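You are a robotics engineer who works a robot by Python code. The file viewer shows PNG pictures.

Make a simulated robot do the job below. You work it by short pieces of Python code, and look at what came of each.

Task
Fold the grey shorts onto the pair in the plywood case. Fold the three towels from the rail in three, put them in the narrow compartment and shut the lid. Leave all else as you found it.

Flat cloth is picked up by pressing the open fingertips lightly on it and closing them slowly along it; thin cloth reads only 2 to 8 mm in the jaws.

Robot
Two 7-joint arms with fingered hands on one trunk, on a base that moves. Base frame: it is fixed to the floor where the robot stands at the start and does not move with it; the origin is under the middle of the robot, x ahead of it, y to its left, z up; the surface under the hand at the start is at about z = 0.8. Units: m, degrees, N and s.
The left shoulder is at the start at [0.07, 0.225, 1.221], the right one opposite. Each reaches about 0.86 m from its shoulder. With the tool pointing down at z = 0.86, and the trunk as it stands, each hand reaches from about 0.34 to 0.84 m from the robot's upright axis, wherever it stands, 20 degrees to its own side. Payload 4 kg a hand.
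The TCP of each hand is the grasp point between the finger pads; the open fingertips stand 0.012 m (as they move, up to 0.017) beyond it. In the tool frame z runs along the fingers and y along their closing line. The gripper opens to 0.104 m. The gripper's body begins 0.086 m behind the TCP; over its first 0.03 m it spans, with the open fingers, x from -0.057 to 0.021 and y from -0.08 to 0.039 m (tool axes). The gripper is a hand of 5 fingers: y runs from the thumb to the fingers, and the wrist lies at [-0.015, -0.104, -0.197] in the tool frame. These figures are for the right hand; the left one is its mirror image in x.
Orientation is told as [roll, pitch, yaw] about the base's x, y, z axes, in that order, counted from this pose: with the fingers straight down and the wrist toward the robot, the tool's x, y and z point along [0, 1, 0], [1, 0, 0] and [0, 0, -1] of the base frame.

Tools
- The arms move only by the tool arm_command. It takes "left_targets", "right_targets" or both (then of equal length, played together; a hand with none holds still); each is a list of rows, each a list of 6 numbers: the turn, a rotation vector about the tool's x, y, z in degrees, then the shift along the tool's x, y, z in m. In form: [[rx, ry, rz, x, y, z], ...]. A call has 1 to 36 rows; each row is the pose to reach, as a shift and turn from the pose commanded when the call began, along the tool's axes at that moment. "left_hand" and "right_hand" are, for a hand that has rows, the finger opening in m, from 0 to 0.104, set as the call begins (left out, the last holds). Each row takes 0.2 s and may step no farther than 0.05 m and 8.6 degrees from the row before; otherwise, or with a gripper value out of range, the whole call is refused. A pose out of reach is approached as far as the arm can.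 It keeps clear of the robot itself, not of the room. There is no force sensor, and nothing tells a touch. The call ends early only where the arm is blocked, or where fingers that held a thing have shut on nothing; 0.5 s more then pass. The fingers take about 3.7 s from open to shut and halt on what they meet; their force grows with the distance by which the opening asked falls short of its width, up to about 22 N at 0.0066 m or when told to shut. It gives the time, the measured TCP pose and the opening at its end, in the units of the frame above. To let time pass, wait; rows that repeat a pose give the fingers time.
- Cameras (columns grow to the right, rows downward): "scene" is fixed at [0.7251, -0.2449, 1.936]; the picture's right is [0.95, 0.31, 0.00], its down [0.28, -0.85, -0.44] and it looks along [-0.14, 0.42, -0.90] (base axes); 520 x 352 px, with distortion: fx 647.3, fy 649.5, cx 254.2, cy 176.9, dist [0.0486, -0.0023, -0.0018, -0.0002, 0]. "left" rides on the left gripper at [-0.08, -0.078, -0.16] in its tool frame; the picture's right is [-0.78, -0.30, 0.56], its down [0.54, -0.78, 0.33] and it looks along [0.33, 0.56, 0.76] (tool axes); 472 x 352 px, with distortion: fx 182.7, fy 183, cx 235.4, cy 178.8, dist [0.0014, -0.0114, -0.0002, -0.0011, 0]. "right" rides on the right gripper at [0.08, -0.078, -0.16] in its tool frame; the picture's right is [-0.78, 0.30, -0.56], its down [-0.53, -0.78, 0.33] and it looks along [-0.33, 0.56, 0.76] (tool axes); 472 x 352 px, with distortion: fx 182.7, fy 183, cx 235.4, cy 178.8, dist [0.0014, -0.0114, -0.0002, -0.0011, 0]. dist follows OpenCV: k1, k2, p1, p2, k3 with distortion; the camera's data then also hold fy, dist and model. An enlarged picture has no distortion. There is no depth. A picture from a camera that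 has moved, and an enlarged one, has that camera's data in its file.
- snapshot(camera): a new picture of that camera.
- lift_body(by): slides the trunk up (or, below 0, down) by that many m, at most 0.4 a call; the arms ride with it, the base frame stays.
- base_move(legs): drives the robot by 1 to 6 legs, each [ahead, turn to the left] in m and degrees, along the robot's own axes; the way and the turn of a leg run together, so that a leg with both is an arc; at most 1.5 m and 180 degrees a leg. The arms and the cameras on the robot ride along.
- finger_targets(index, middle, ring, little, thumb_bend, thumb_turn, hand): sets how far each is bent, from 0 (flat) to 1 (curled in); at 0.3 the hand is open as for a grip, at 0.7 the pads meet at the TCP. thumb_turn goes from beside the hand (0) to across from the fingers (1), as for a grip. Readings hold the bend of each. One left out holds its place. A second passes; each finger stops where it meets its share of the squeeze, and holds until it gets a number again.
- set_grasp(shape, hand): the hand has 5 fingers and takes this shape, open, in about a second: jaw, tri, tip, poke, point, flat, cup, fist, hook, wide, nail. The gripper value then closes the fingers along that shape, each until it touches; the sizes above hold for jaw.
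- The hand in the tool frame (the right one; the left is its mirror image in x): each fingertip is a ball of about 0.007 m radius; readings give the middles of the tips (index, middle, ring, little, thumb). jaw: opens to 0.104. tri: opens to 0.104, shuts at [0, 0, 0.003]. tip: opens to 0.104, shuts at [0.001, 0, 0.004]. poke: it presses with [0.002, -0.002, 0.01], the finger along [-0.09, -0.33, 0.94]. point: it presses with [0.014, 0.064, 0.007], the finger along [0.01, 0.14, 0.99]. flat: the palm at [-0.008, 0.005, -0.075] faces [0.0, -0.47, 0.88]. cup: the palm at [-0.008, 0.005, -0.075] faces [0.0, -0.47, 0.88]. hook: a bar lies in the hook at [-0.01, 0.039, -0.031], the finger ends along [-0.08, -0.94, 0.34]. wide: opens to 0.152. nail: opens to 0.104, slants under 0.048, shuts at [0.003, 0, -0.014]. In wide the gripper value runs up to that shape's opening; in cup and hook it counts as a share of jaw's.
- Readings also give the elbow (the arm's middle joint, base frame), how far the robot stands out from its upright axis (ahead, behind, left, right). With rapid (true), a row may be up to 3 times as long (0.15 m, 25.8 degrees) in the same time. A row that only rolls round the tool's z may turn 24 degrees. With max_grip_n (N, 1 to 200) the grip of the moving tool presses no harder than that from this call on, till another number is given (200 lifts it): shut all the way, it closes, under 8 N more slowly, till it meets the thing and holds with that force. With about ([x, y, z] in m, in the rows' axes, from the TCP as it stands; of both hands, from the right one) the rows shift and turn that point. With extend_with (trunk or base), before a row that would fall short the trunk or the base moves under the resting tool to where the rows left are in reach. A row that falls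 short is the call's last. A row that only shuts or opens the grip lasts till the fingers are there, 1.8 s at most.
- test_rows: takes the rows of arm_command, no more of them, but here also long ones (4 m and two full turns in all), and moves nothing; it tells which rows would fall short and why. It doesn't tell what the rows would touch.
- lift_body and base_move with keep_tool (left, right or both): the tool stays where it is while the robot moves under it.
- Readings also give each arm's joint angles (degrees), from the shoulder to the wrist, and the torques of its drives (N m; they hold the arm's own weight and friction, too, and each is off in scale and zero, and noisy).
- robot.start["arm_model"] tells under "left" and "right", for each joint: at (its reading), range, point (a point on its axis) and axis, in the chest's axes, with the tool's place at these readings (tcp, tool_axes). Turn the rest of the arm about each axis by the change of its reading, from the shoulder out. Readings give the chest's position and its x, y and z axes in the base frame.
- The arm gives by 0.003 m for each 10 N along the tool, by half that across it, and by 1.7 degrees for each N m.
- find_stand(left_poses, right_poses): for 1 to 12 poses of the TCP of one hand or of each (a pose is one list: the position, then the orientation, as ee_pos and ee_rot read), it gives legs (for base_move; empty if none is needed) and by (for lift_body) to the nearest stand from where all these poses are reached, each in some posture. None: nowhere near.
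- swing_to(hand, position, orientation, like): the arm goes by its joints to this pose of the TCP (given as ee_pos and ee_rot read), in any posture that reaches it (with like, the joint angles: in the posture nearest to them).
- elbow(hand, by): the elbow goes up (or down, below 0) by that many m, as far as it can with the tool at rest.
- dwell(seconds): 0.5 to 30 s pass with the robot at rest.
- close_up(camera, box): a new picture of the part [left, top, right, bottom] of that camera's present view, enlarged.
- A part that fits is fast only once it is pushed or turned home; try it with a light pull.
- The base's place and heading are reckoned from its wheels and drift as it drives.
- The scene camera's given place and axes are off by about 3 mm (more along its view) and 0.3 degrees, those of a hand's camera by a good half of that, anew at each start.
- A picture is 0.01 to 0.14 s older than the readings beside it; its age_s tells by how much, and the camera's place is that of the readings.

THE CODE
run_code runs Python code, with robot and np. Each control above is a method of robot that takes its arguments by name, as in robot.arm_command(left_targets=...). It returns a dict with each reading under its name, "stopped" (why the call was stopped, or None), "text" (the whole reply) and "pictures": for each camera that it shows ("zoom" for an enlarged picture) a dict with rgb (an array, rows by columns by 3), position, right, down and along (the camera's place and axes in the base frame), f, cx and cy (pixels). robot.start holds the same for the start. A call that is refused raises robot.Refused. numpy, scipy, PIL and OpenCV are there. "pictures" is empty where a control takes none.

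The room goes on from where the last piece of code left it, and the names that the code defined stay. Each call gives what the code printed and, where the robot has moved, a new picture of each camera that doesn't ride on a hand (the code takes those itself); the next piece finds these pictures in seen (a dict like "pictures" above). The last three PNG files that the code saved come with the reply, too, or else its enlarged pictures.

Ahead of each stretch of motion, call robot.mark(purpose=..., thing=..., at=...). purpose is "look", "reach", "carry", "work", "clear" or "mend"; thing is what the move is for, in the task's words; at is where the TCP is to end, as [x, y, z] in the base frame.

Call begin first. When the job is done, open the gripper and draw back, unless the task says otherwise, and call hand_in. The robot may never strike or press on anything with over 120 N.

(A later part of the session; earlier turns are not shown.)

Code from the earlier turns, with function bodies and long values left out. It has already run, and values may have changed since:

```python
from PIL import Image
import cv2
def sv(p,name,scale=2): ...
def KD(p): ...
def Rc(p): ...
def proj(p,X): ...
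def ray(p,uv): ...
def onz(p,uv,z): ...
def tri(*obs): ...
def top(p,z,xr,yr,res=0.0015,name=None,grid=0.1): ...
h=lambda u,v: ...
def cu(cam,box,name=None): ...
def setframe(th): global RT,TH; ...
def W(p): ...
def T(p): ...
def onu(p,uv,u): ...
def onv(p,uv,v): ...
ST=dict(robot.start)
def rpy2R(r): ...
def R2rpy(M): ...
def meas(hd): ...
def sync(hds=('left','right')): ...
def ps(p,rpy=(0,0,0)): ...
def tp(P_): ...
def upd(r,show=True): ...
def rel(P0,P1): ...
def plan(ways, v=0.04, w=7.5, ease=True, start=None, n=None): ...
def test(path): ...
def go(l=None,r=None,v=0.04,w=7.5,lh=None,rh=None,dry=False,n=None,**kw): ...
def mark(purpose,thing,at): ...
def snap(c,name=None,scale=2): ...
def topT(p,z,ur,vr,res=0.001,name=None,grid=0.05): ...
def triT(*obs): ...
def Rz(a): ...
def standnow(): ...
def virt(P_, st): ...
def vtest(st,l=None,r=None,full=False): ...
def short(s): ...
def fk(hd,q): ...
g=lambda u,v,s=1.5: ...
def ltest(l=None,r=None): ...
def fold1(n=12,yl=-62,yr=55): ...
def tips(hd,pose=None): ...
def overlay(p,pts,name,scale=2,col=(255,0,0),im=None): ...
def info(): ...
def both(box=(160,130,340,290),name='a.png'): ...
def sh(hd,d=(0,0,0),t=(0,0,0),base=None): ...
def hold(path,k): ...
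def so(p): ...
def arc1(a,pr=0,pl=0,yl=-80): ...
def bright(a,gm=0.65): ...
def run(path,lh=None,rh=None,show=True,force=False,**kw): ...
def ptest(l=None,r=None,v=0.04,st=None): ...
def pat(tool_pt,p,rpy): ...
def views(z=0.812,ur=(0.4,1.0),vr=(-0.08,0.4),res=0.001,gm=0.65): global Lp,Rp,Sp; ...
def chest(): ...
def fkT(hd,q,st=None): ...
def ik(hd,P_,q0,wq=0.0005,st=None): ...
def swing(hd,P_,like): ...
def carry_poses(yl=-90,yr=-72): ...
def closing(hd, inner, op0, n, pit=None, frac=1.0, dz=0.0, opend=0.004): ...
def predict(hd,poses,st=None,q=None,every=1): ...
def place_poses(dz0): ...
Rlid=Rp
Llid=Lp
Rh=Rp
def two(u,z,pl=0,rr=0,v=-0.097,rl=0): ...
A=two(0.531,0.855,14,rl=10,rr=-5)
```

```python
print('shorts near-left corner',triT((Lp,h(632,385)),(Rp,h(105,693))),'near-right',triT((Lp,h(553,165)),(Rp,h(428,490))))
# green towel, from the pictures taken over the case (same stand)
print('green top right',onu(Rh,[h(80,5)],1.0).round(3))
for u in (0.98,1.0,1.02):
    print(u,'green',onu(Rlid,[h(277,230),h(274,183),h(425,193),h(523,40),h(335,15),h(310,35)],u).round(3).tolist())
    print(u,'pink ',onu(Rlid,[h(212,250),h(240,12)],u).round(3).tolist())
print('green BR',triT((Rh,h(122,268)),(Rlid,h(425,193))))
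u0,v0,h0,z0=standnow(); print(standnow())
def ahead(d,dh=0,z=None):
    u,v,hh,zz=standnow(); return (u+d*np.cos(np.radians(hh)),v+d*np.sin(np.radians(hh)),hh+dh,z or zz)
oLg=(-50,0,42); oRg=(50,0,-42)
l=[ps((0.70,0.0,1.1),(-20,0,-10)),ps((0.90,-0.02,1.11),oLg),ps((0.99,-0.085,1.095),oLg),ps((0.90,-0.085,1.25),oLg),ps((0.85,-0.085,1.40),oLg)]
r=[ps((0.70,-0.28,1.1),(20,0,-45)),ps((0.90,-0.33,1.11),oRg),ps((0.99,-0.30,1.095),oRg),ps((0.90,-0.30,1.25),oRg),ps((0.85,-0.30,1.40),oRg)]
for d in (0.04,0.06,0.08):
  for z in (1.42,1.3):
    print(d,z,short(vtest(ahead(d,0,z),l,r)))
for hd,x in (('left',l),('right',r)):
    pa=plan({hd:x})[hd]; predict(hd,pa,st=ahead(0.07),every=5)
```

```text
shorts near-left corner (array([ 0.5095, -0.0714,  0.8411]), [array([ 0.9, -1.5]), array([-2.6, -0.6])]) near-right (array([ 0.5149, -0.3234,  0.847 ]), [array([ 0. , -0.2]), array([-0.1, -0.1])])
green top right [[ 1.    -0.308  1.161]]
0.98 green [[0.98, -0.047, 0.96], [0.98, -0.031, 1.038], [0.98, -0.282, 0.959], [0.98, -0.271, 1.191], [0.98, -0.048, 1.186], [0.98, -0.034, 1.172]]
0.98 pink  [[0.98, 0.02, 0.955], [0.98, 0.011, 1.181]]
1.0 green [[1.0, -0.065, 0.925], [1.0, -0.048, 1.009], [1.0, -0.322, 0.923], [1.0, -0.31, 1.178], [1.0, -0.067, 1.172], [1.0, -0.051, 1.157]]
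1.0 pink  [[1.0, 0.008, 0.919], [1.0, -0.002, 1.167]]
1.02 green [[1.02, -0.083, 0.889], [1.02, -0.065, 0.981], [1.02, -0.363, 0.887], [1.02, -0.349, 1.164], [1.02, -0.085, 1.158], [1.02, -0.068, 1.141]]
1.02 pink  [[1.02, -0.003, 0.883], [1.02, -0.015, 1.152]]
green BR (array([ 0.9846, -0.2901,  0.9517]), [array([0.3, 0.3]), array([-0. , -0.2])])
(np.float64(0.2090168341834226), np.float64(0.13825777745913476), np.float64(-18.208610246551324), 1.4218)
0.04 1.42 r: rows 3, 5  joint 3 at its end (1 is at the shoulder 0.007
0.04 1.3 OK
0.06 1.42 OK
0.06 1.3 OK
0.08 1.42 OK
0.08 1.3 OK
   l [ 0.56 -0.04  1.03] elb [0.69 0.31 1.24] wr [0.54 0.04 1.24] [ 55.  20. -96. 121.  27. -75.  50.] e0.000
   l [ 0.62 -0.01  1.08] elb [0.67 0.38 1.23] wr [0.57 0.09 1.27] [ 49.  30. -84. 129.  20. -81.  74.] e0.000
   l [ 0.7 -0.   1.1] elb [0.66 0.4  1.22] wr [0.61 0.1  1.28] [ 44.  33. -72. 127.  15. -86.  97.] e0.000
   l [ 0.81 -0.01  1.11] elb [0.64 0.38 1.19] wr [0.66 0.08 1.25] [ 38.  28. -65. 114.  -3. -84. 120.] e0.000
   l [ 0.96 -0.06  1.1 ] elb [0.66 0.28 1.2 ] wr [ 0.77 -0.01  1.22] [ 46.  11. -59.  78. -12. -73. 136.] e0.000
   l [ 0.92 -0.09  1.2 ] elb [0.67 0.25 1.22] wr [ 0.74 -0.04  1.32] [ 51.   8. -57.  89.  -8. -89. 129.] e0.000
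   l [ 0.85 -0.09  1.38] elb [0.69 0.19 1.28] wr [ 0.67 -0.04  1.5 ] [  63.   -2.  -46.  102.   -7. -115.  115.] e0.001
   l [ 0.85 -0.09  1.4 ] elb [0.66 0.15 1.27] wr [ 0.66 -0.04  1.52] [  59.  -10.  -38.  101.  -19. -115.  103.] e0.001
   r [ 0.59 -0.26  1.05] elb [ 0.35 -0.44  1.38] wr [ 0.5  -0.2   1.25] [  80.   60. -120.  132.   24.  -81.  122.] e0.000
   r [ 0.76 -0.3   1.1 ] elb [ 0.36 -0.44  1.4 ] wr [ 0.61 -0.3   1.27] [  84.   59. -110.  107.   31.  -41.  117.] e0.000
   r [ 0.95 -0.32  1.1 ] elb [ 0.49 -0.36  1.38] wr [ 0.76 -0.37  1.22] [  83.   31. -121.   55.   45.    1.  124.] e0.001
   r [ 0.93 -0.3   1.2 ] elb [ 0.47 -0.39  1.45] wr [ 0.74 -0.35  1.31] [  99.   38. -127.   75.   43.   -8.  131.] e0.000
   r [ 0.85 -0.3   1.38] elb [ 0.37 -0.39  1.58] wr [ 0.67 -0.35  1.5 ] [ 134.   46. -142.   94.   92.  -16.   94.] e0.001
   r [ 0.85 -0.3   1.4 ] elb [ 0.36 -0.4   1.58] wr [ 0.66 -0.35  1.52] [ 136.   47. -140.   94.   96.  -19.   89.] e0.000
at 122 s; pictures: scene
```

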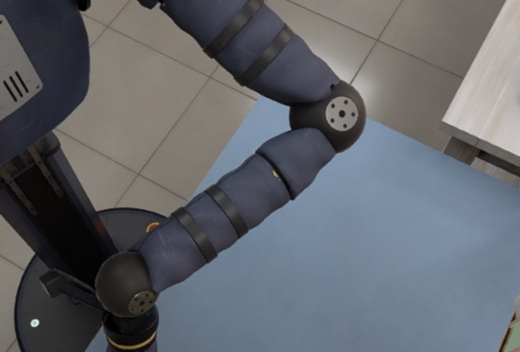

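```python
mark('reach','green towel',(0.90,-0.30,1.08))
_=upd(robot.elbow(hand='right',by=-0.17)); sync()
_=upd(robot.base_move(legs=[[0.07,0]])); sync(); print(standnow())
l=[ps((0.75,-0.02,1.06),(-22,3,-15)),ps((0.90,-0.03,1.085),oLg)]
r=[ps((0.77,-0.29,1.065),(25,0,-46)),ps((0.90,-0.305,1.085),oRg)]
predict('right',plan({'right':r})['right'],every=3); print(ptest(l,r))
```

```text
t 123.7 stopped None base [0.2335, 0.091, -30.4] chest z 1.423
  left [ 0.5596 -0.0407  1.0199] [  5.3   8.  -74.9] open 0.0377 q [59.6, 18.3, -94.8, 108.9, 35.8, -66.3, 39.5] elb [0.63 0.33 1.26]
  right [ 0.5691 -0.2611  1.04  ] [  0.1  -0.2 -50.2] open 0.0371 q [23.0, 48.5, -46.6, 120.2, 12.6, -91.7, 82.3] elb [ 0.23 -0.35  1.22]
t 125.3 stopped None base [0.2938, 0.058, -30.2] chest z 1.4228
  left [ 0.6314 -0.0648  1.0183] [  4.8   8.3 -75. ] open 0.0377 q [59.7, 18.2, -94.7, 108.8, 36.3, -66.3, 39.3] elb [0.7  0.3  1.26]
  right [ 0.642  -0.2846  1.0375] [  0.    0.  -50.2] open 0.0371 q [23.2, 48.5, -46.7, 120.1, 12.6, -91.6, 82.4] elb [ 0.29 -0.38  1.22]
(np.float64(0.2749257979640288), np.float64(0.11873603334220849), np.float64(-18.008610246551324), 1.4228)
   r [ 0.66 -0.28  1.04] elb [ 0.3  -0.38  1.22] wr [ 0.57 -0.22  1.24] [ 24.  48. -45. 118.  14. -87.  82.] e0.000
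   r [ 0.77 -0.29  1.06] elb [ 0.33 -0.37  1.21] wr [ 0.63 -0.28  1.24] [ 28.  44. -39. 104.  24. -62.  79.] e0.000
   r [ 0.88 -0.3   1.08] elb [ 0.39 -0.35  1.21] wr [ 0.7  -0.34  1.21] [ 37.  35. -38.  78.  44. -36.  64.] e0.000
   r [ 0.9  -0.3   1.09] elb [ 0.4  -0.34  1.21] wr [ 0.71 -0.35  1.2 ] [ 39.  33. -39.  71.  52. -31.  57.] e0.000
OK
at 125 s; pictures: scene
```

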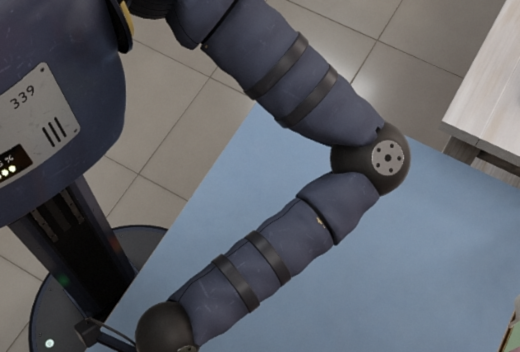

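```python
La=snap('left'); Ra=snap('right')
r=[ps((0.77,-0.285,1.065),(25,0,-46)),ps((0.90,-0.295,1.08),oRg)]; l[-1]=ps((0.90,-0.04,1.08),oLg)
_=go(l=l,r=r,v=0.035,lh=0.04,rh=0.04)
Lb=snap('left','left.png'); Rb=snap('right','right.png')
def front(p,u,vr,zr,res=0.0007,grid=0.05):
    # picture projected on the vertical plane u, seen from the robot
    q=dict(p); M=np.array([[0,0,1.],[0,1,0],[-1,0,0]])
    for k in ['position','right','down','along']: q[k]=M@T(p[k])
    return top(q,-u,zr,vr,res,None,grid)
Image.fromarray(np.hstack([np.array(bright(front(p,0.987,(-0.42,0.06),(0.88,1.22)),0.75)) for p in (Lb,Rb)])).save('a.png')
```

```text
t 129.5 stopped None base [0.2934, 0.0582, -30.2] chest z 1.4231
  left [ 0.8953 -0.0383  1.0829] [-50.2  -0.1  42.1] open 0.0405 q [36.1, 14.0, -58.8, 90.8, -18.7, -79.4, 136.5] elb [0.62 0.31 1.17]
  right [ 0.8949 -0.2933  1.0836] [ 50.3  -0.3 -41.9] open 0.0401 q [38.4, 32.5, -38.5, 72.0, 49.5, -31.0, 58.8] elb [ 0.4  -0.34  1.21]
  off left [-0.0047  0.0017  0.0029]
  off right [-0.0051  0.0017  0.0036]
at 129 s; pictures: scene, left.png, right.png, a.png
```

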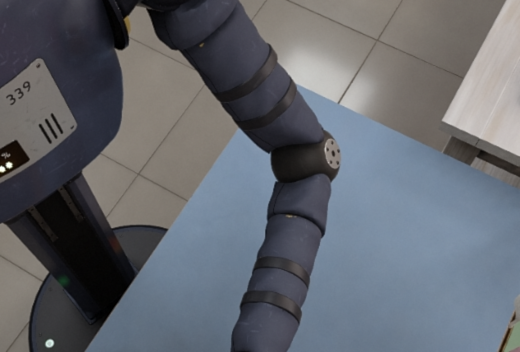

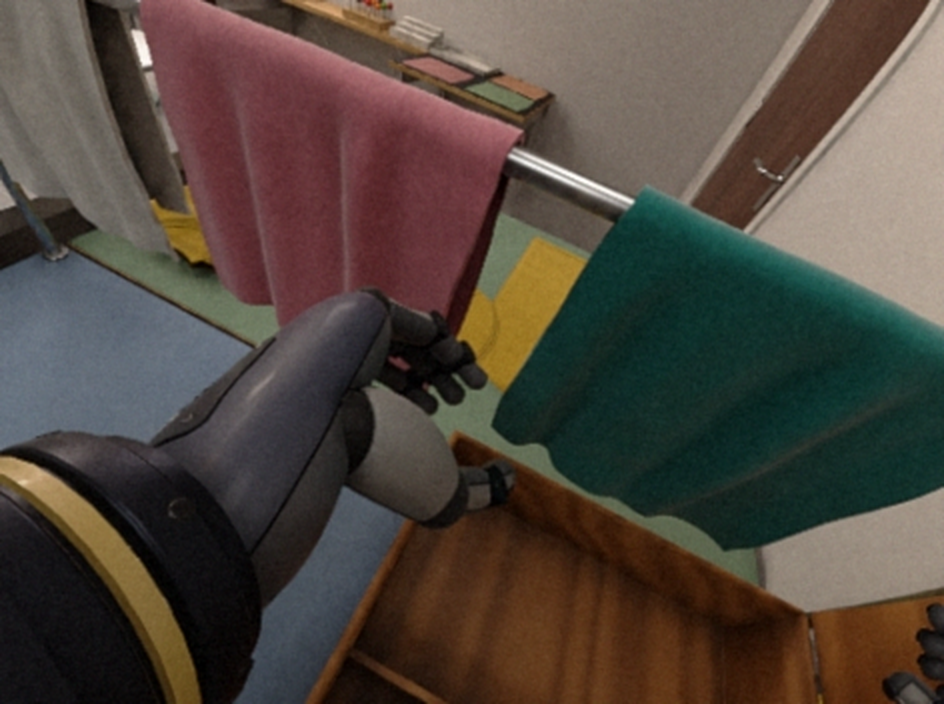

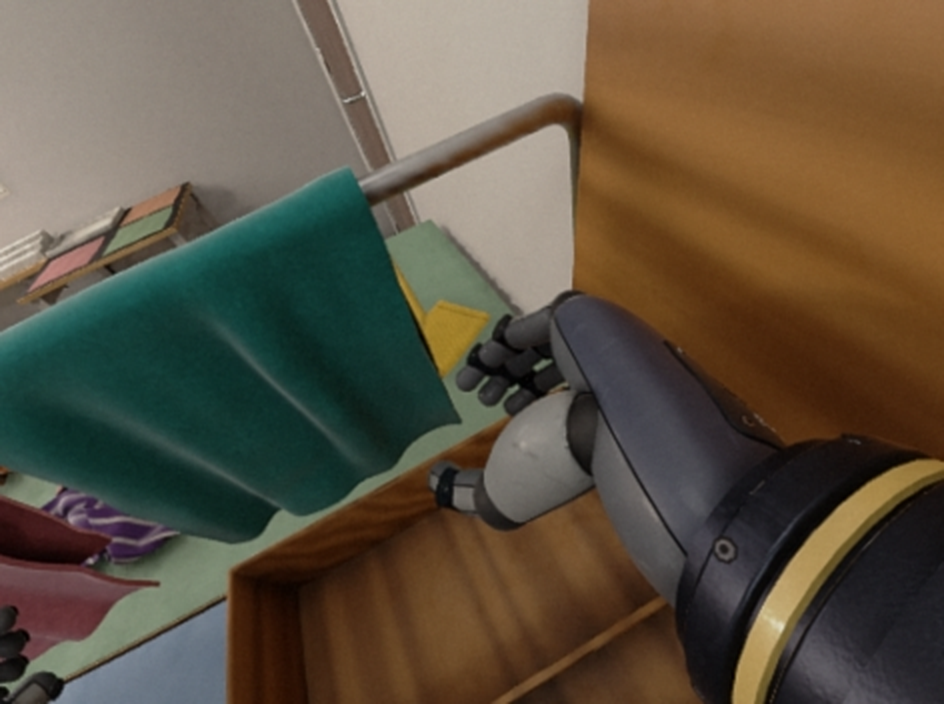

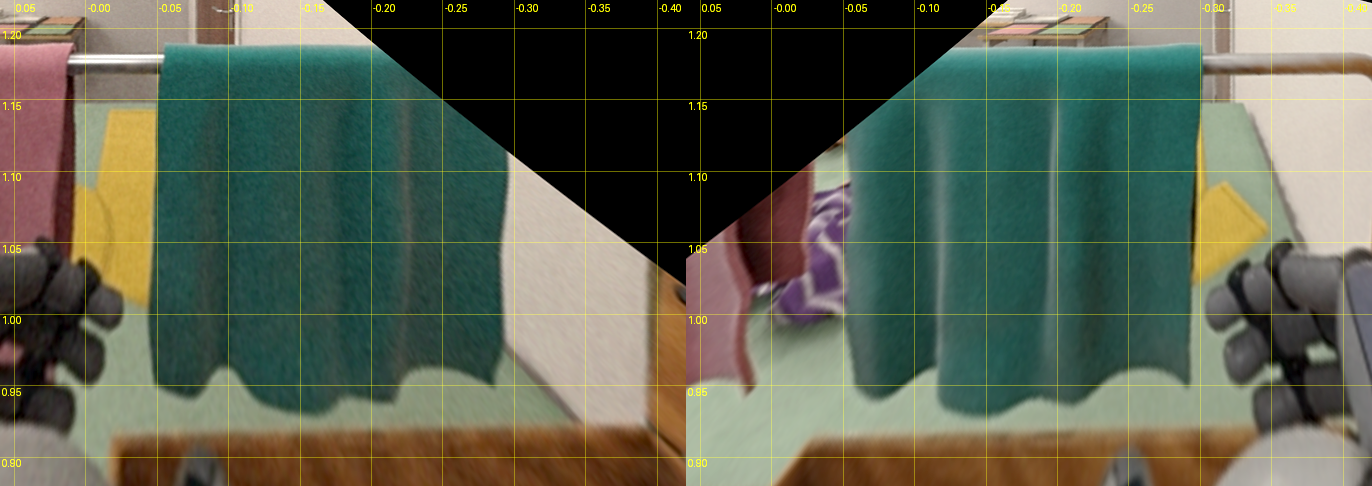

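```python
sync()
def sample(p,pts):
    uv=proj(p,W(pts)).astype(np.float32)
    return cv2.remap(p['rgb'].astype(np.uint8),uv[:,0:1].copy(),uv[:,1:2].copy(),cv2.INTER_LINEAR)[:,0].astype(float)
isgreen=lambda c:(c[:,1]>1.5*c[:,0])&(c[:,2]>1.3*c[:,0])&(c[:,1]>8)
def edge_on(p,u,z,v0,v1,fn):
    vs=np.linspace(v0,v1,int(abs(v1-v0)/0.0003)); m=fn(sample(p,np.c_[np.full(len(vs),u),vs,np.full(len(vs),z)])).astype(float)
    k=np.convolve(m,np.ones(9)/9,'same'); i=np.argmax(k>0.5); return vs[i] if k.max()>0.5 else np.nan
zl=[cu('left',[225,80,345,240]),cu('right',[0,150,140,290])]; zr=[cu('left',[350,160,472,290]),cu('right',[160,80,260,230])]
print(T(Lb['position']),T(Rb['position']))
for z in (1.13,1.085,1.04,0.98):
    for nm,zz,a,b in (('L',zl,-0.022,-0.09),('R',zr,-0.325,-0.26)):
        print(z,nm,[(u,[round(edge_on(p,u,z,a,b,isgreen),4) for p in zz]) for u in (0.98,0.99,1.0)])
print('BL',triT((Lb,h(492,425)),(Rb,h(165,533))),'BR',triT((Lb,h(724,550)),(Rb,h(462,422))))
print('case far-left',triT((Lb,h(455,431)),(Rb,h(229,568))),'far-right',T(onz(Lb,[h(810,612)],0.907)),'divider',T(onz(Rb,[h(497,703),h(665,600)],0.885)))
sv(zl[0],'a.png',2); sv(zr[1],'b.png',2); sv(La,'c.png',2)
```

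```text
[ 0.7889 -0.0366  1.2467] [ 0.7881 -0.2943  1.2473]
1.13 L [(0.98, [np.float64(-0.0498), np.float64(-0.0607)]), (0.99, [np.float64(-0.0504), np.float64(-0.0483)]), (1.0, [np.float64(-0.0513), np.float64(-0.0356)])]
1.13 R [(0.98, [np.float64(-0.2848), np.float64(-0.2978)]), (0.99, [np.float64(-0.2981), np.float64(-0.2987)]), (1.0, [np.float64(-0.3117), np.float64(-0.2996)])]
1.085 L [(0.98, [np.float64(-0.0486), np.float64(-0.0688)]), (0.99, [np.float64(-0.0495), np.float64(-0.0565)]), (1.0, [np.float64(-0.0507), np.float64(-0.0441)])]
1.085 R [(0.98, [np.float64(-0.2854), np.float64(-0.2936)]), (0.99, [np.float64(-0.2993), np.float64(-0.2942)]), (1.0, [np.float64(-0.3129), np.float64(-0.2954)])]
1.04 L [(0.98, [np.float64(-0.0474), np.float64(-0.0691)]), (0.99, [np.float64(-0.0477), np.float64(-0.0543)]), (1.0, [np.float64(-0.0486), np.float64(-0.0435)])]
1.04 R [(0.98, [np.float64(-0.2818), np.float64(-0.2923)]), (0.99, [np.float64(-0.2945), np.float64(-0.2917)]), (1.0, [np.float64(-0.3081), np.float64(-0.2914)])]
0.98 L [(0.98, [np.float64(-0.0462), np.float64(-0.0767)]), (0.99, [np.float64(-0.0456), np.float64(-0.0634)]), (1.0, [np.float64(-0.0453), np.float64(-0.0498)])]
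0.98 R [(0.98, [np.float64(-0.2818), np.float64(-0.289)]), (0.99, [np.float64(-0.2966), np.float64(-0.2908)]), (1.0, [np.float64(-0.3096), np.float64(-0.2917)])]
BL (array([ 0.9712, -0.0486,  1.0029]), [array([ 5. , -7.5]), array([2.4, 9.4])]) BR (array([ 0.9935, -0.2926,  0.9408]), [array([-0. ,  0.1]), array([-0.1, -0.1])])
case far-left (array([ 0.9943, -0.0178,  0.901 ]), [array([ 0.2, -0.4]), array([0.1, 0.4])]) far-right [[ 0.9986 -0.4135  0.907 ]] divider [[ 0.7974 -0.2222  0.885 ]
 [ 0.7973 -0.3702  0.885 ]]
at 129 s; pictures: a.png, b.png, c.png
```

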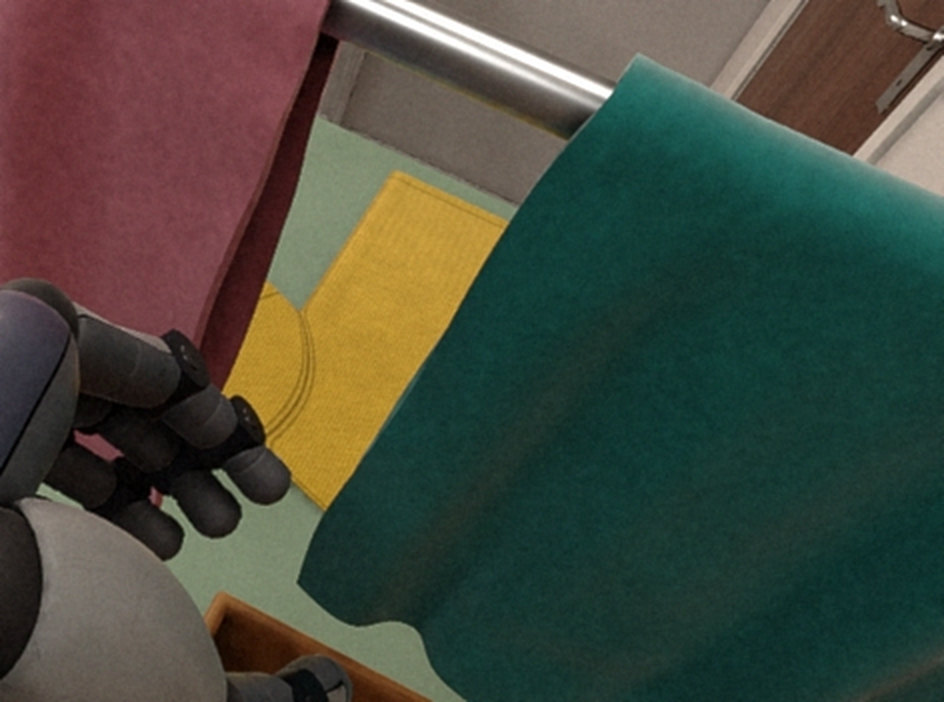

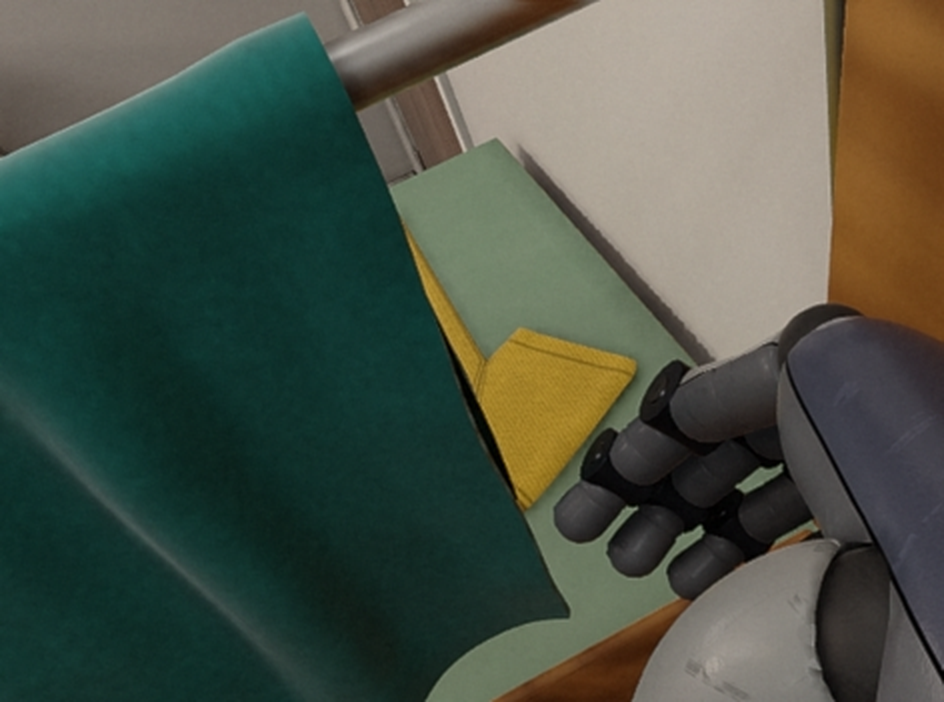

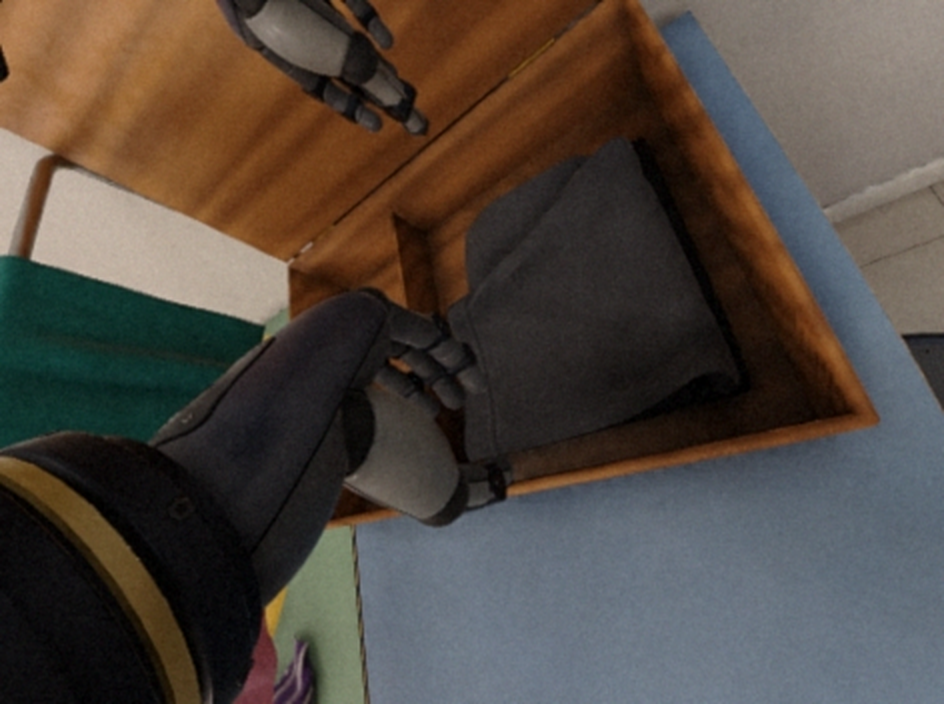

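```python
def side(p,v,ur,zr,res=0.0004,grid=0.02):
    # picture projected on the vertical plane v, seen from the left (u grows to the left)
    q=dict(p); M=np.array([[0,0,1.],[1,0,0],[0,1,0]])
    for k in ['position','right','down','along']: q[k]=M@T(p[k])
    return top(q,v,zr,ur,res,None,grid)
a=bright(side(Rlid,-0.057,(0.92,1.08),(0.92,1.2)),0.6); b=bright(side(Llid,-0.057,(0.92,1.08),(0.92,1.2)),0.6); c=bright(side(Rb,0.012,(0.92,1.08),(0.92,1.2)),0.6)
Image.fromarray(np.hstack([np.array(x) for x in (a,b,c)])).save('a.png')
```

```text
at 129 s; pictures: a.png
```

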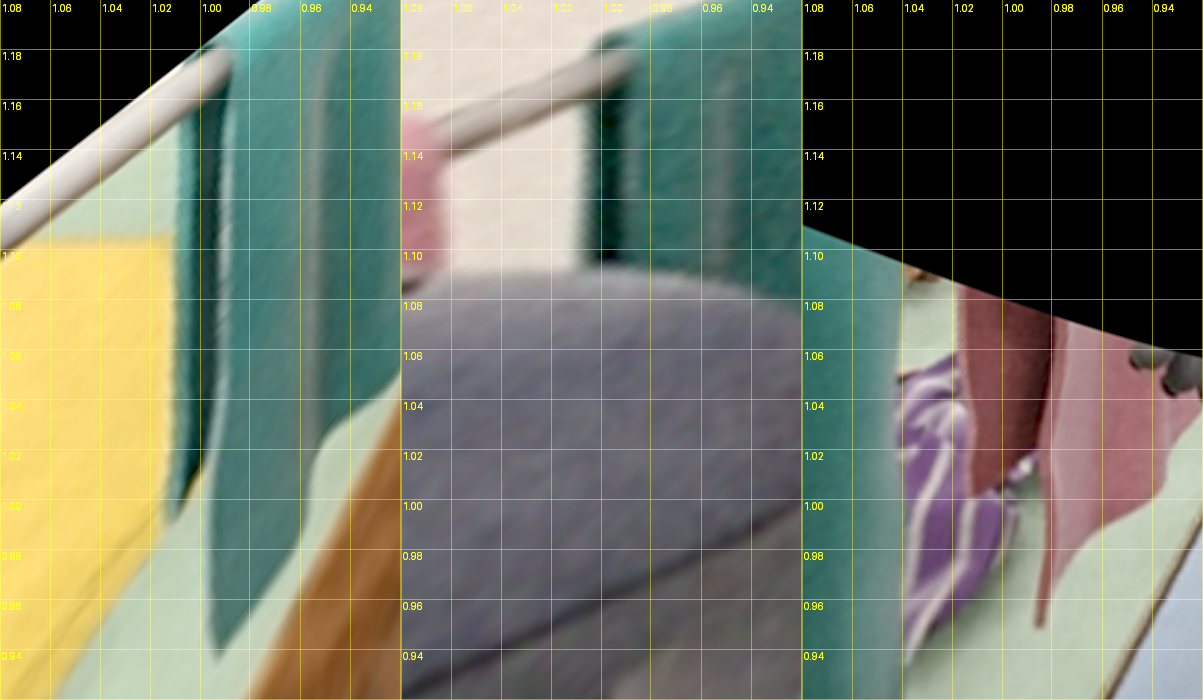

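```python
def ori(hd,al,psi):
    a,s=np.radians(al),np.radians(psi); o=1 if hd=='left' else -1
    y=np.array([np.cos(s),o*np.sin(s)*np.cos(a),np.sin(s)*np.sin(a)]); z=np.array([np.sin(s),-o*np.cos(s)*np.cos(a),-np.cos(s)*np.sin(a)])
    return np.array([np.cross(y,z),y,z]).T
def idx(hd,p,M,op=0.05): return pat((0.006*(-1 if hd=='left' else 1),op/2+0.007,0.004),p,M)
def entry(hd,ue,ve,z,al=48,psi=45,d=0.009):
    o=1 if hd=='left' else -1; M=ori(hd,al,psi)
    return [idx(hd,(ue-0.025,ve+o*0.016,z+0.012),M),idx(hd,(ue+d-0.003,ve+o*0.014,z+0.008),M),idx(hd,(ue+d,ve,z+0.004),M),idx(hd,(ue+d+0.009,ve-o*0.023,z),M)]
l=entry('left',0.998,-0.050,1.092); r=entry('right',0.988,-0.294,1.092)
print(tp(l[-1]),tp(r[-1])); predict('right',r); predict('left',l)
mark('reach','green towel',tp(r[-1])[0])
_=go(l=l,r=r,v=[0.025,0.015,0.008,0.008],lh=0.05,rh=0.05)
_=both((180,120,340,290))
```

```text
(array([ 0.9905, -0.0818,  1.0733]), array([-51.8567, -31.7007,  33.7877])) (array([ 0.9805, -0.2622,  1.0733]), array([ 51.8567, -31.7007, -33.7877]))
   r [ 0.94 -0.3   1.09] elb [ 0.43 -0.34  1.23] wr [ 0.72 -0.36  1.12] [ 48.  31. -63.  52.  35.  14.  66.] e0.002
   r [ 0.97 -0.3   1.08] elb [ 0.48 -0.31  1.25] wr [ 0.76 -0.35  1.12] [ 54.  24. -70.  38.  33.  20.  73.] e0.001
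   r [ 0.97 -0.29  1.08] elb [ 0.48 -0.3   1.24] wr [ 0.76 -0.34  1.12] [ 53.  23. -68.  39.  33.  19.  70.] e0.000
   r [ 0.98 -0.26  1.07] elb [ 0.48 -0.29  1.24] wr [ 0.77 -0.32  1.11] [ 52.  20. -65.  38.  34.  17.  67.] e0.000
   l [ 0.95 -0.04  1.09] elb [0.64 0.3  1.19] wr [0.73 0.01 1.12] [ 42.  15. -72.  75. -42. -69. 140.] e0.000
   l [ 0.98 -0.04  1.08] elb [0.65 0.29 1.2 ] wr [0.77 0.01 1.12] [ 45.  13. -72.  68. -42. -64. 142.] e0.000
   l [ 0.98 -0.06  1.08] elb [0.65 0.27 1.2 ] wr [ 0.77 -0.    1.12] [ 45.  10. -72.  64. -42. -64. 143.] e0.000
   l [ 0.99 -0.08  1.07] elb [0.65 0.24 1.2 ] wr [ 0.78 -0.03  1.11] [ 47.   5. -73.  55. -43. -61. 146.] e0.000
t 132.4 stopped None base [0.2934, 0.0582, -30.2] chest z 1.4221
  left [ 0.9904 -0.082   1.0738] [-51.9 -31.6  33.9] open 0.0496 q [46.6, 4.7, -70.9, 55.5, -44.2, -61.0, 144.7] elb [0.65 0.24 1.2 ]
  right [ 0.9804 -0.2627  1.0728] [ 51.6 -31.4 -33.7] open 0.049 q [57.4, 21.6, -82.2, 38.3, 59.2, 20.7, 55.6] elb [ 0.49 -0.3   1.25]
at 133 s; pictures: scene, a.png
```

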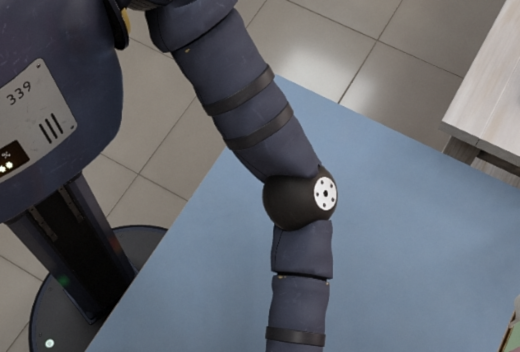

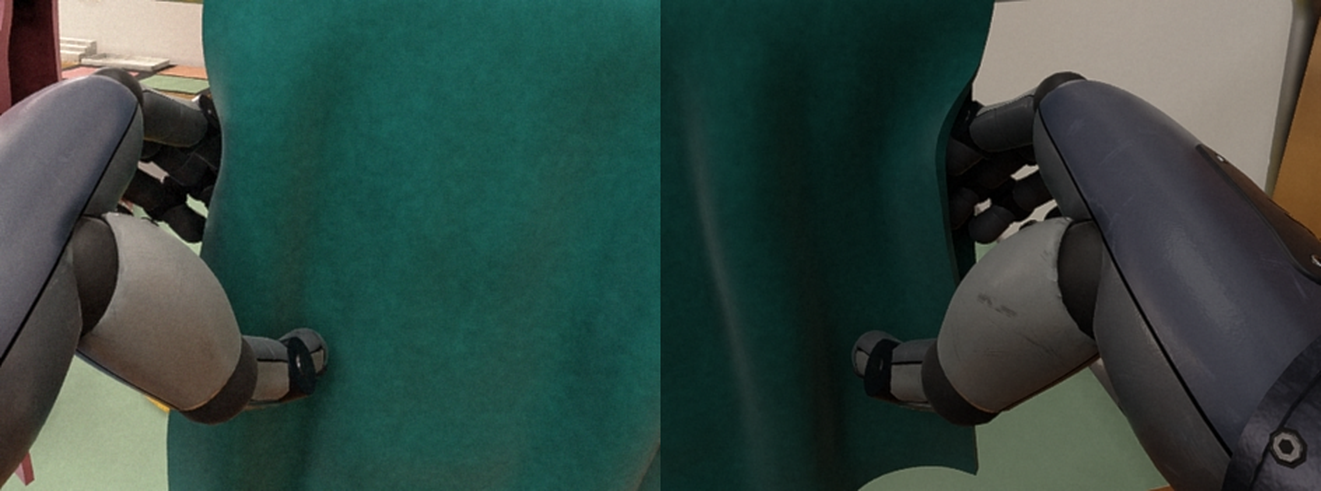

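```python
za=cu('left',[190,130,280,240]); bright(za['rgb'],0.45).resize((944,702),Image.LANCZOS).save('a.png')
zb=cu('right',[215,130,305,240]); bright(zb['rgb'],0.45).resize((944,702),Image.LANCZOS).save('b.png')
```

```text
at 134 s; pictures: a.png, b.png
```

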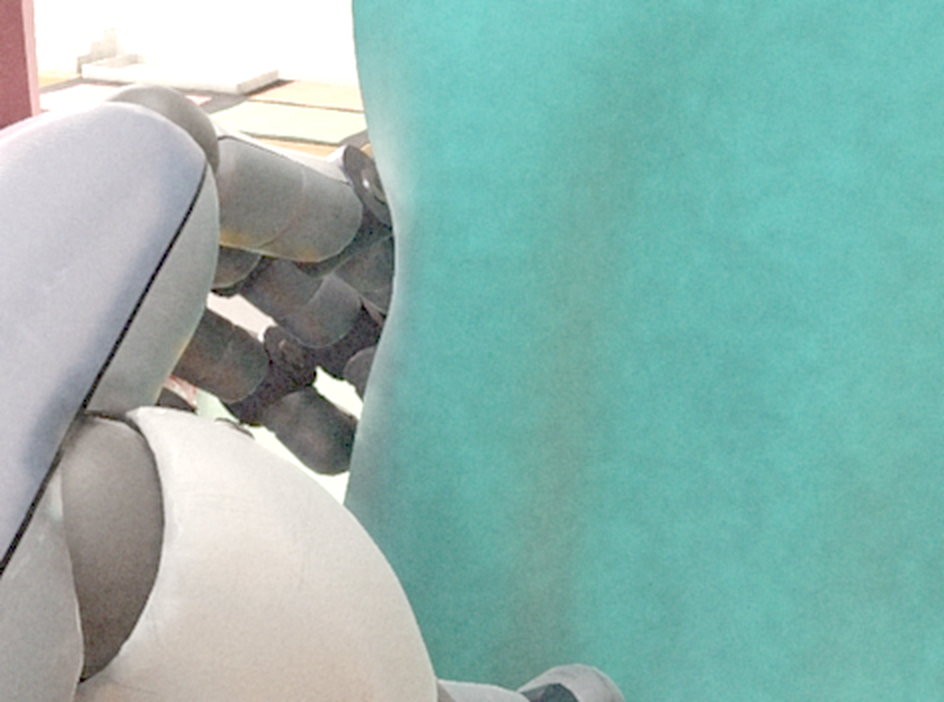

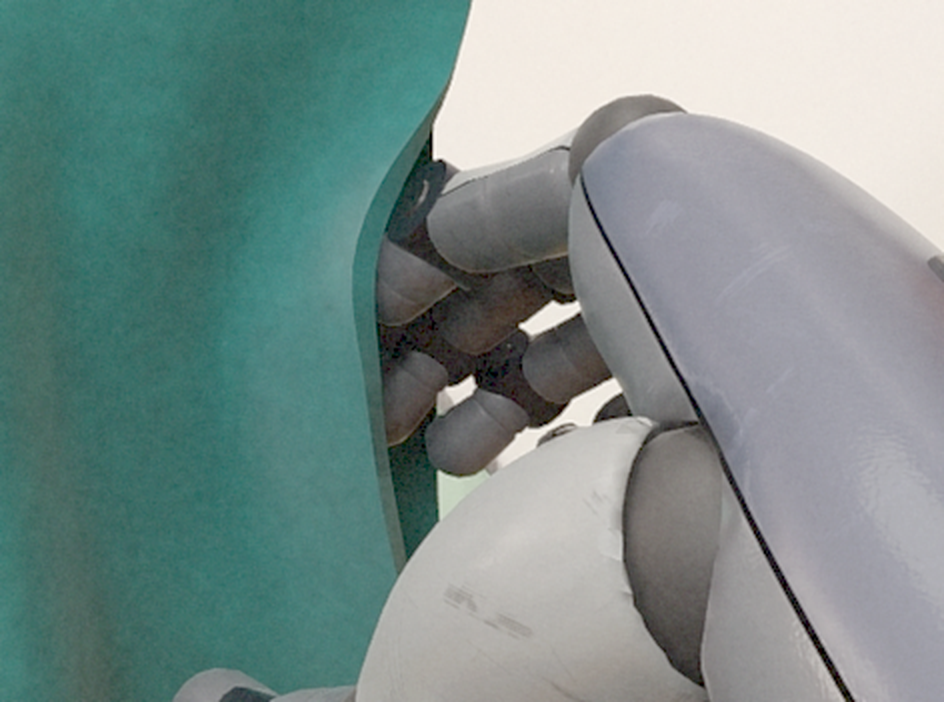

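```python
mark('carry','green towel',(0.86,-0.27,1.36))
path=hold(plan({'left':[sh('left',d=(0,-0.002,0))],'right':[sh('right',d=(0.002,0.002,0))]},n=6,ease=False),4)
_=run(path,lh=0.0,rh=0.0,show=False); print(ST['left_fingertips'],ST['right_fingertips'],ST['left_opening'],ST['right_opening'])
l=[ps((0.945,-0.083,1.095),ori('left',50,40))]; r=[ps((0.945,-0.262,1.095),ori('right',50,40))]
_=go(l=l,r=r,v=0.015)
views(gm=0.6); bright(cu('left',[170,80,400,300])['rgb'],0.55).resize((944,702),Image.LANCZOS).save('top.png')
```

```text
[[-0.0072, 0.0059, 0.0042], [0.0123, 0.0016, 0.005], [0.0275, -0.0001, -0.0005], [0.043, 0.0019, -0.0128], [0.0003, -0.0084, 0.0035]] [[0.0063, 0.0026, 0.0048], [-0.0125, 0.0001, 0.0037], [-0.0265, -0.0013, 0.0005], [-0.0415, 0.0019, -0.0117], [0.0006, -0.01, 0.0038]] 0.0 0.0
t 140.3 stopped None base [0.2934, 0.0582, -30.2] chest z 1.4231
  left [ 0.9449 -0.0826  1.0949] [-47.6 -29.4  28.3] open 0.0 q [44.4, 10.7, -70.6, 73.6, -36.5, -66.4, 132.5] elb [0.65 0.28 1.19]
  right [ 0.9449 -0.2621  1.0953] [ 47.4 -29.6 -28.5] open 0.0 q [54.6, 32.4, -74.6, 57.9, 61.5, 9.4, 45.7] elb [ 0.45 -0.34  1.26]
at 142 s; pictures: scene, left.png, right.png, top.png
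```

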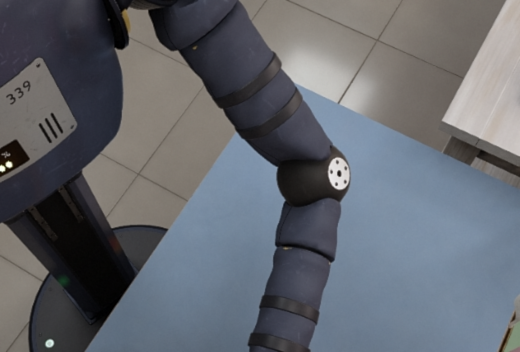

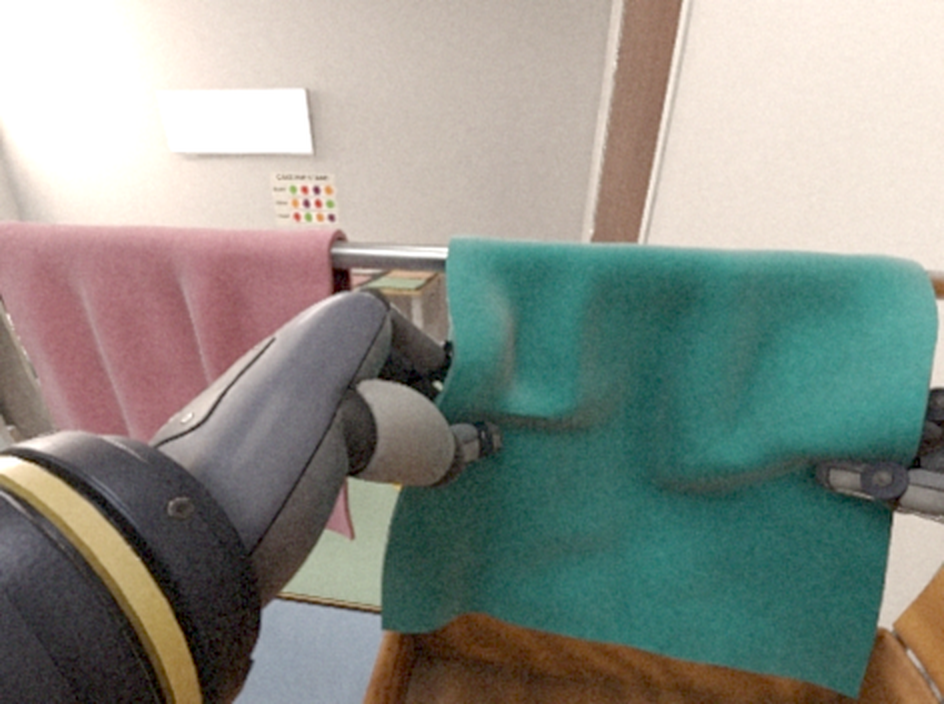

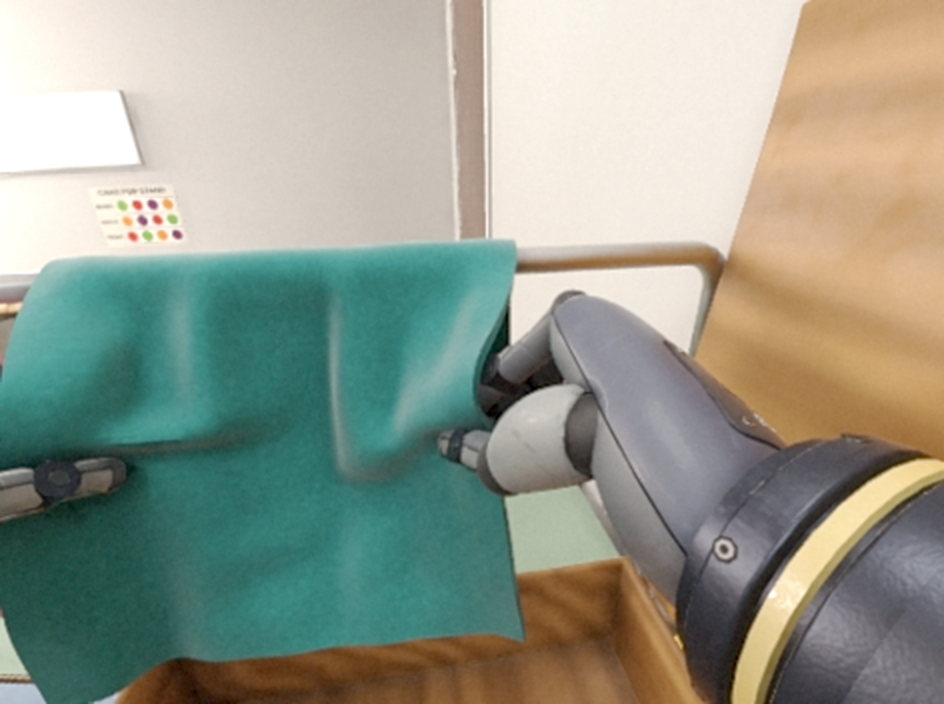

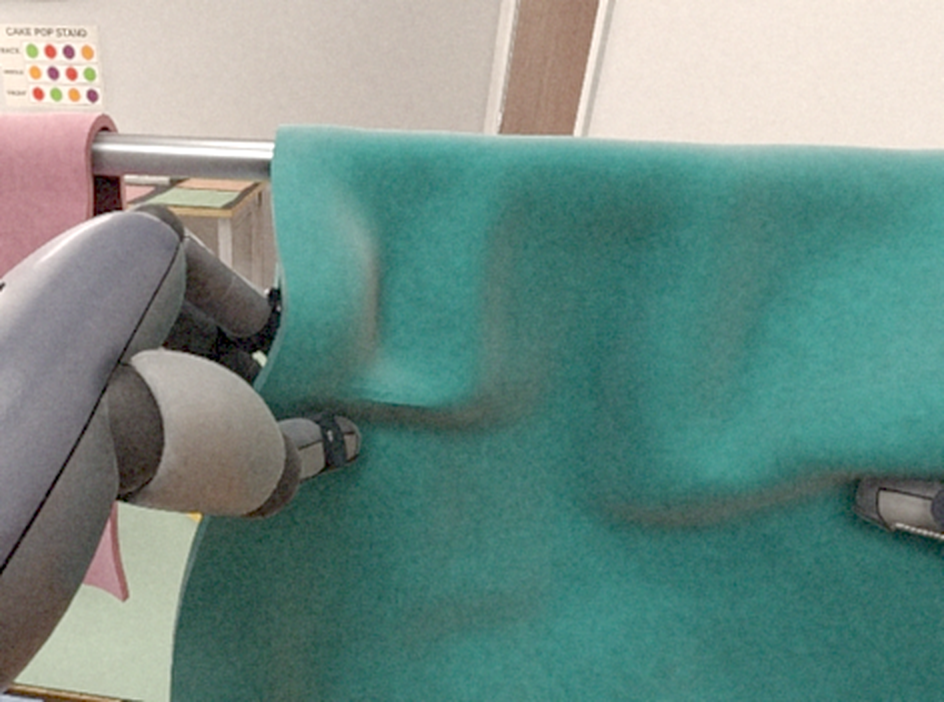

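```python
def pair(u,z,al,psi,vc=-0.172,w=0.185):
    return ps((u,vc+w/2,z),ori('left',al,psi)),ps((u,vc-w/2,z),ori('right',al,psi))
A=[pair(0.90,1.17,55,35),pair(0.885,1.27,60,33),pair(0.90,1.40,62,35)]
print(ptest([a[0] for a in A],[a[1] for a in A],0.03))
pa=plan({'left':[a[0] for a in A],'right':[a[1] for a in A]},0.03)
qr=predict('right',pa['right'],every=2); ql=predict('left',pa['left'],every=3)
B=[pair(0.80,1.22,68,22,-0.203),pair(0.81,1.11,70,20,-0.203),pair(0.945,0.965,72,22,-0.203),pair(0.84,0.885,76,10,-0.203)]
print(ptest([a[0] for a in A+B],[a[1] for a in A+B],0.04))
for z in (1.42,1.35,1.3,1.25):
    print(z,short(vtest(ahead(0,0,z),[a[0] for a in B],[a[1] for a in B])))
```

```text
OK
   r [ 0.93 -0.26  1.11] elb [ 0.43 -0.36  1.26] wr [ 0.73 -0.33  1.17] [ 53.  35. -71.  63.  61.   5.  43.] e0.000
   r [ 0.9  -0.26  1.16] elb [ 0.4  -0.38  1.26] wr [ 0.7  -0.33  1.23] [ 49.  42. -59.  78.  55.  -9.  44.] e0.000
   r [ 0.89 -0.26  1.21] elb [ 0.39 -0.39  1.28] wr [ 0.69 -0.33  1.29] [ 52.  46. -56.  87.  53. -19.  46.] e0.000
   r [ 0.89 -0.26  1.27] elb [ 0.39 -0.4   1.31] wr [ 0.69 -0.33  1.36] [ 58.  48. -56.  92.  55. -28.  46.] e0.000
   r [ 0.89 -0.26  1.33] elb [ 0.4  -0.41  1.33] wr [ 0.69 -0.33  1.41] [ 64.  48. -54.  93.  57. -34.  47.] e0.000
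   r [ 0.9  -0.26  1.38] elb [ 0.42 -0.41  1.36] wr [ 0.7  -0.33  1.47] [ 71.  46. -54.  91.  60. -39.  46.] e0.000
   r [ 0.9  -0.26  1.4 ] elb [ 0.43 -0.4   1.36] wr [ 0.7  -0.33  1.48] [ 73.  45. -54.  90.  60. -41.  45.] e0.000
   l [ 0.93 -0.08  1.11] elb [0.65 0.28 1.19] wr [ 0.73 -0.02  1.17] [ 45.  12. -70.  78. -34. -69. 129.] e0.000
   l [ 0.9  -0.08  1.18] elb [0.67 0.3  1.21] wr [ 0.7  -0.01  1.26] [ 49.  15. -68.  96. -22. -80. 112.] e0.000
   l [ 0.89 -0.08  1.27] elb [0.69 0.28 1.25] wr [ 0.69 -0.01  1.36] [ 57.  14. -64. 103. -12. -91.  99.] e0.000
   l [ 0.89 -0.08  1.36] elb [0.71 0.26 1.3 ] wr [ 0.69 -0.02  1.44] [ 65.  11. -59. 103.  -6. -97.  92.] e0.000
   l [ 0.9  -0.08  1.4 ] elb [0.72 0.25 1.32] wr [ 0.7  -0.02  1.48] [ 70.   9. -56. 100.  -3. -98.  88.] e0.000
r: rows 24, 25  the arm is stretched 0.006
1.42 OK
1.35 OK
1.3 OK
1.25 OK
at 143 s; pictures: scene
```

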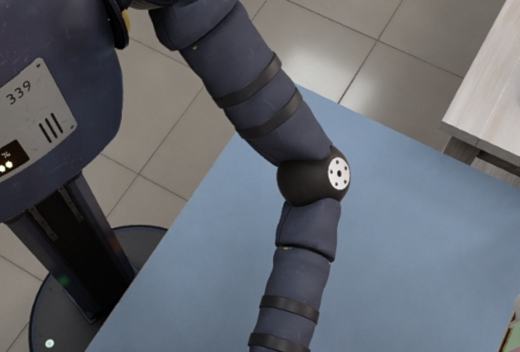

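```python
A=[pair(0.905,1.17,55,35,-0.16),pair(0.895,1.28,60,33,-0.148)]
_=go(l=[a[0] for a in A],r=[a[1] for a in A],v=0.025)
Lp=snap('left');Rp=snap('right')
bright(Lp['rgb'],0.7).resize((944,704),Image.LANCZOS).save('left.png'); bright(Rp['rgb'],0.7).resize((944,704),Image.LANCZOS).save('right.png')
```

```text
t 145.1 stopped None base [0.2934, 0.0582, -30.2] chest z 1.4228
  left [ 0.8942 -0.0554  1.2802] [-34.6 -28.   17.9] open 0.0 q [57.0, 17.6, -61.8, 106.0, -8.9, -90.1, 98.0] elb [0.7  0.3  1.26]
  right [ 0.8957 -0.2396  1.28  ] [ 34.3 -28.2 -18.1] open 0.0 q [53.2, 40.8, -44.7, 92.4, 49.6, -36.3, 44.0] elb [ 0.41 -0.38  1.28]
at 145 s; pictures: scene, left.png, right.png
```

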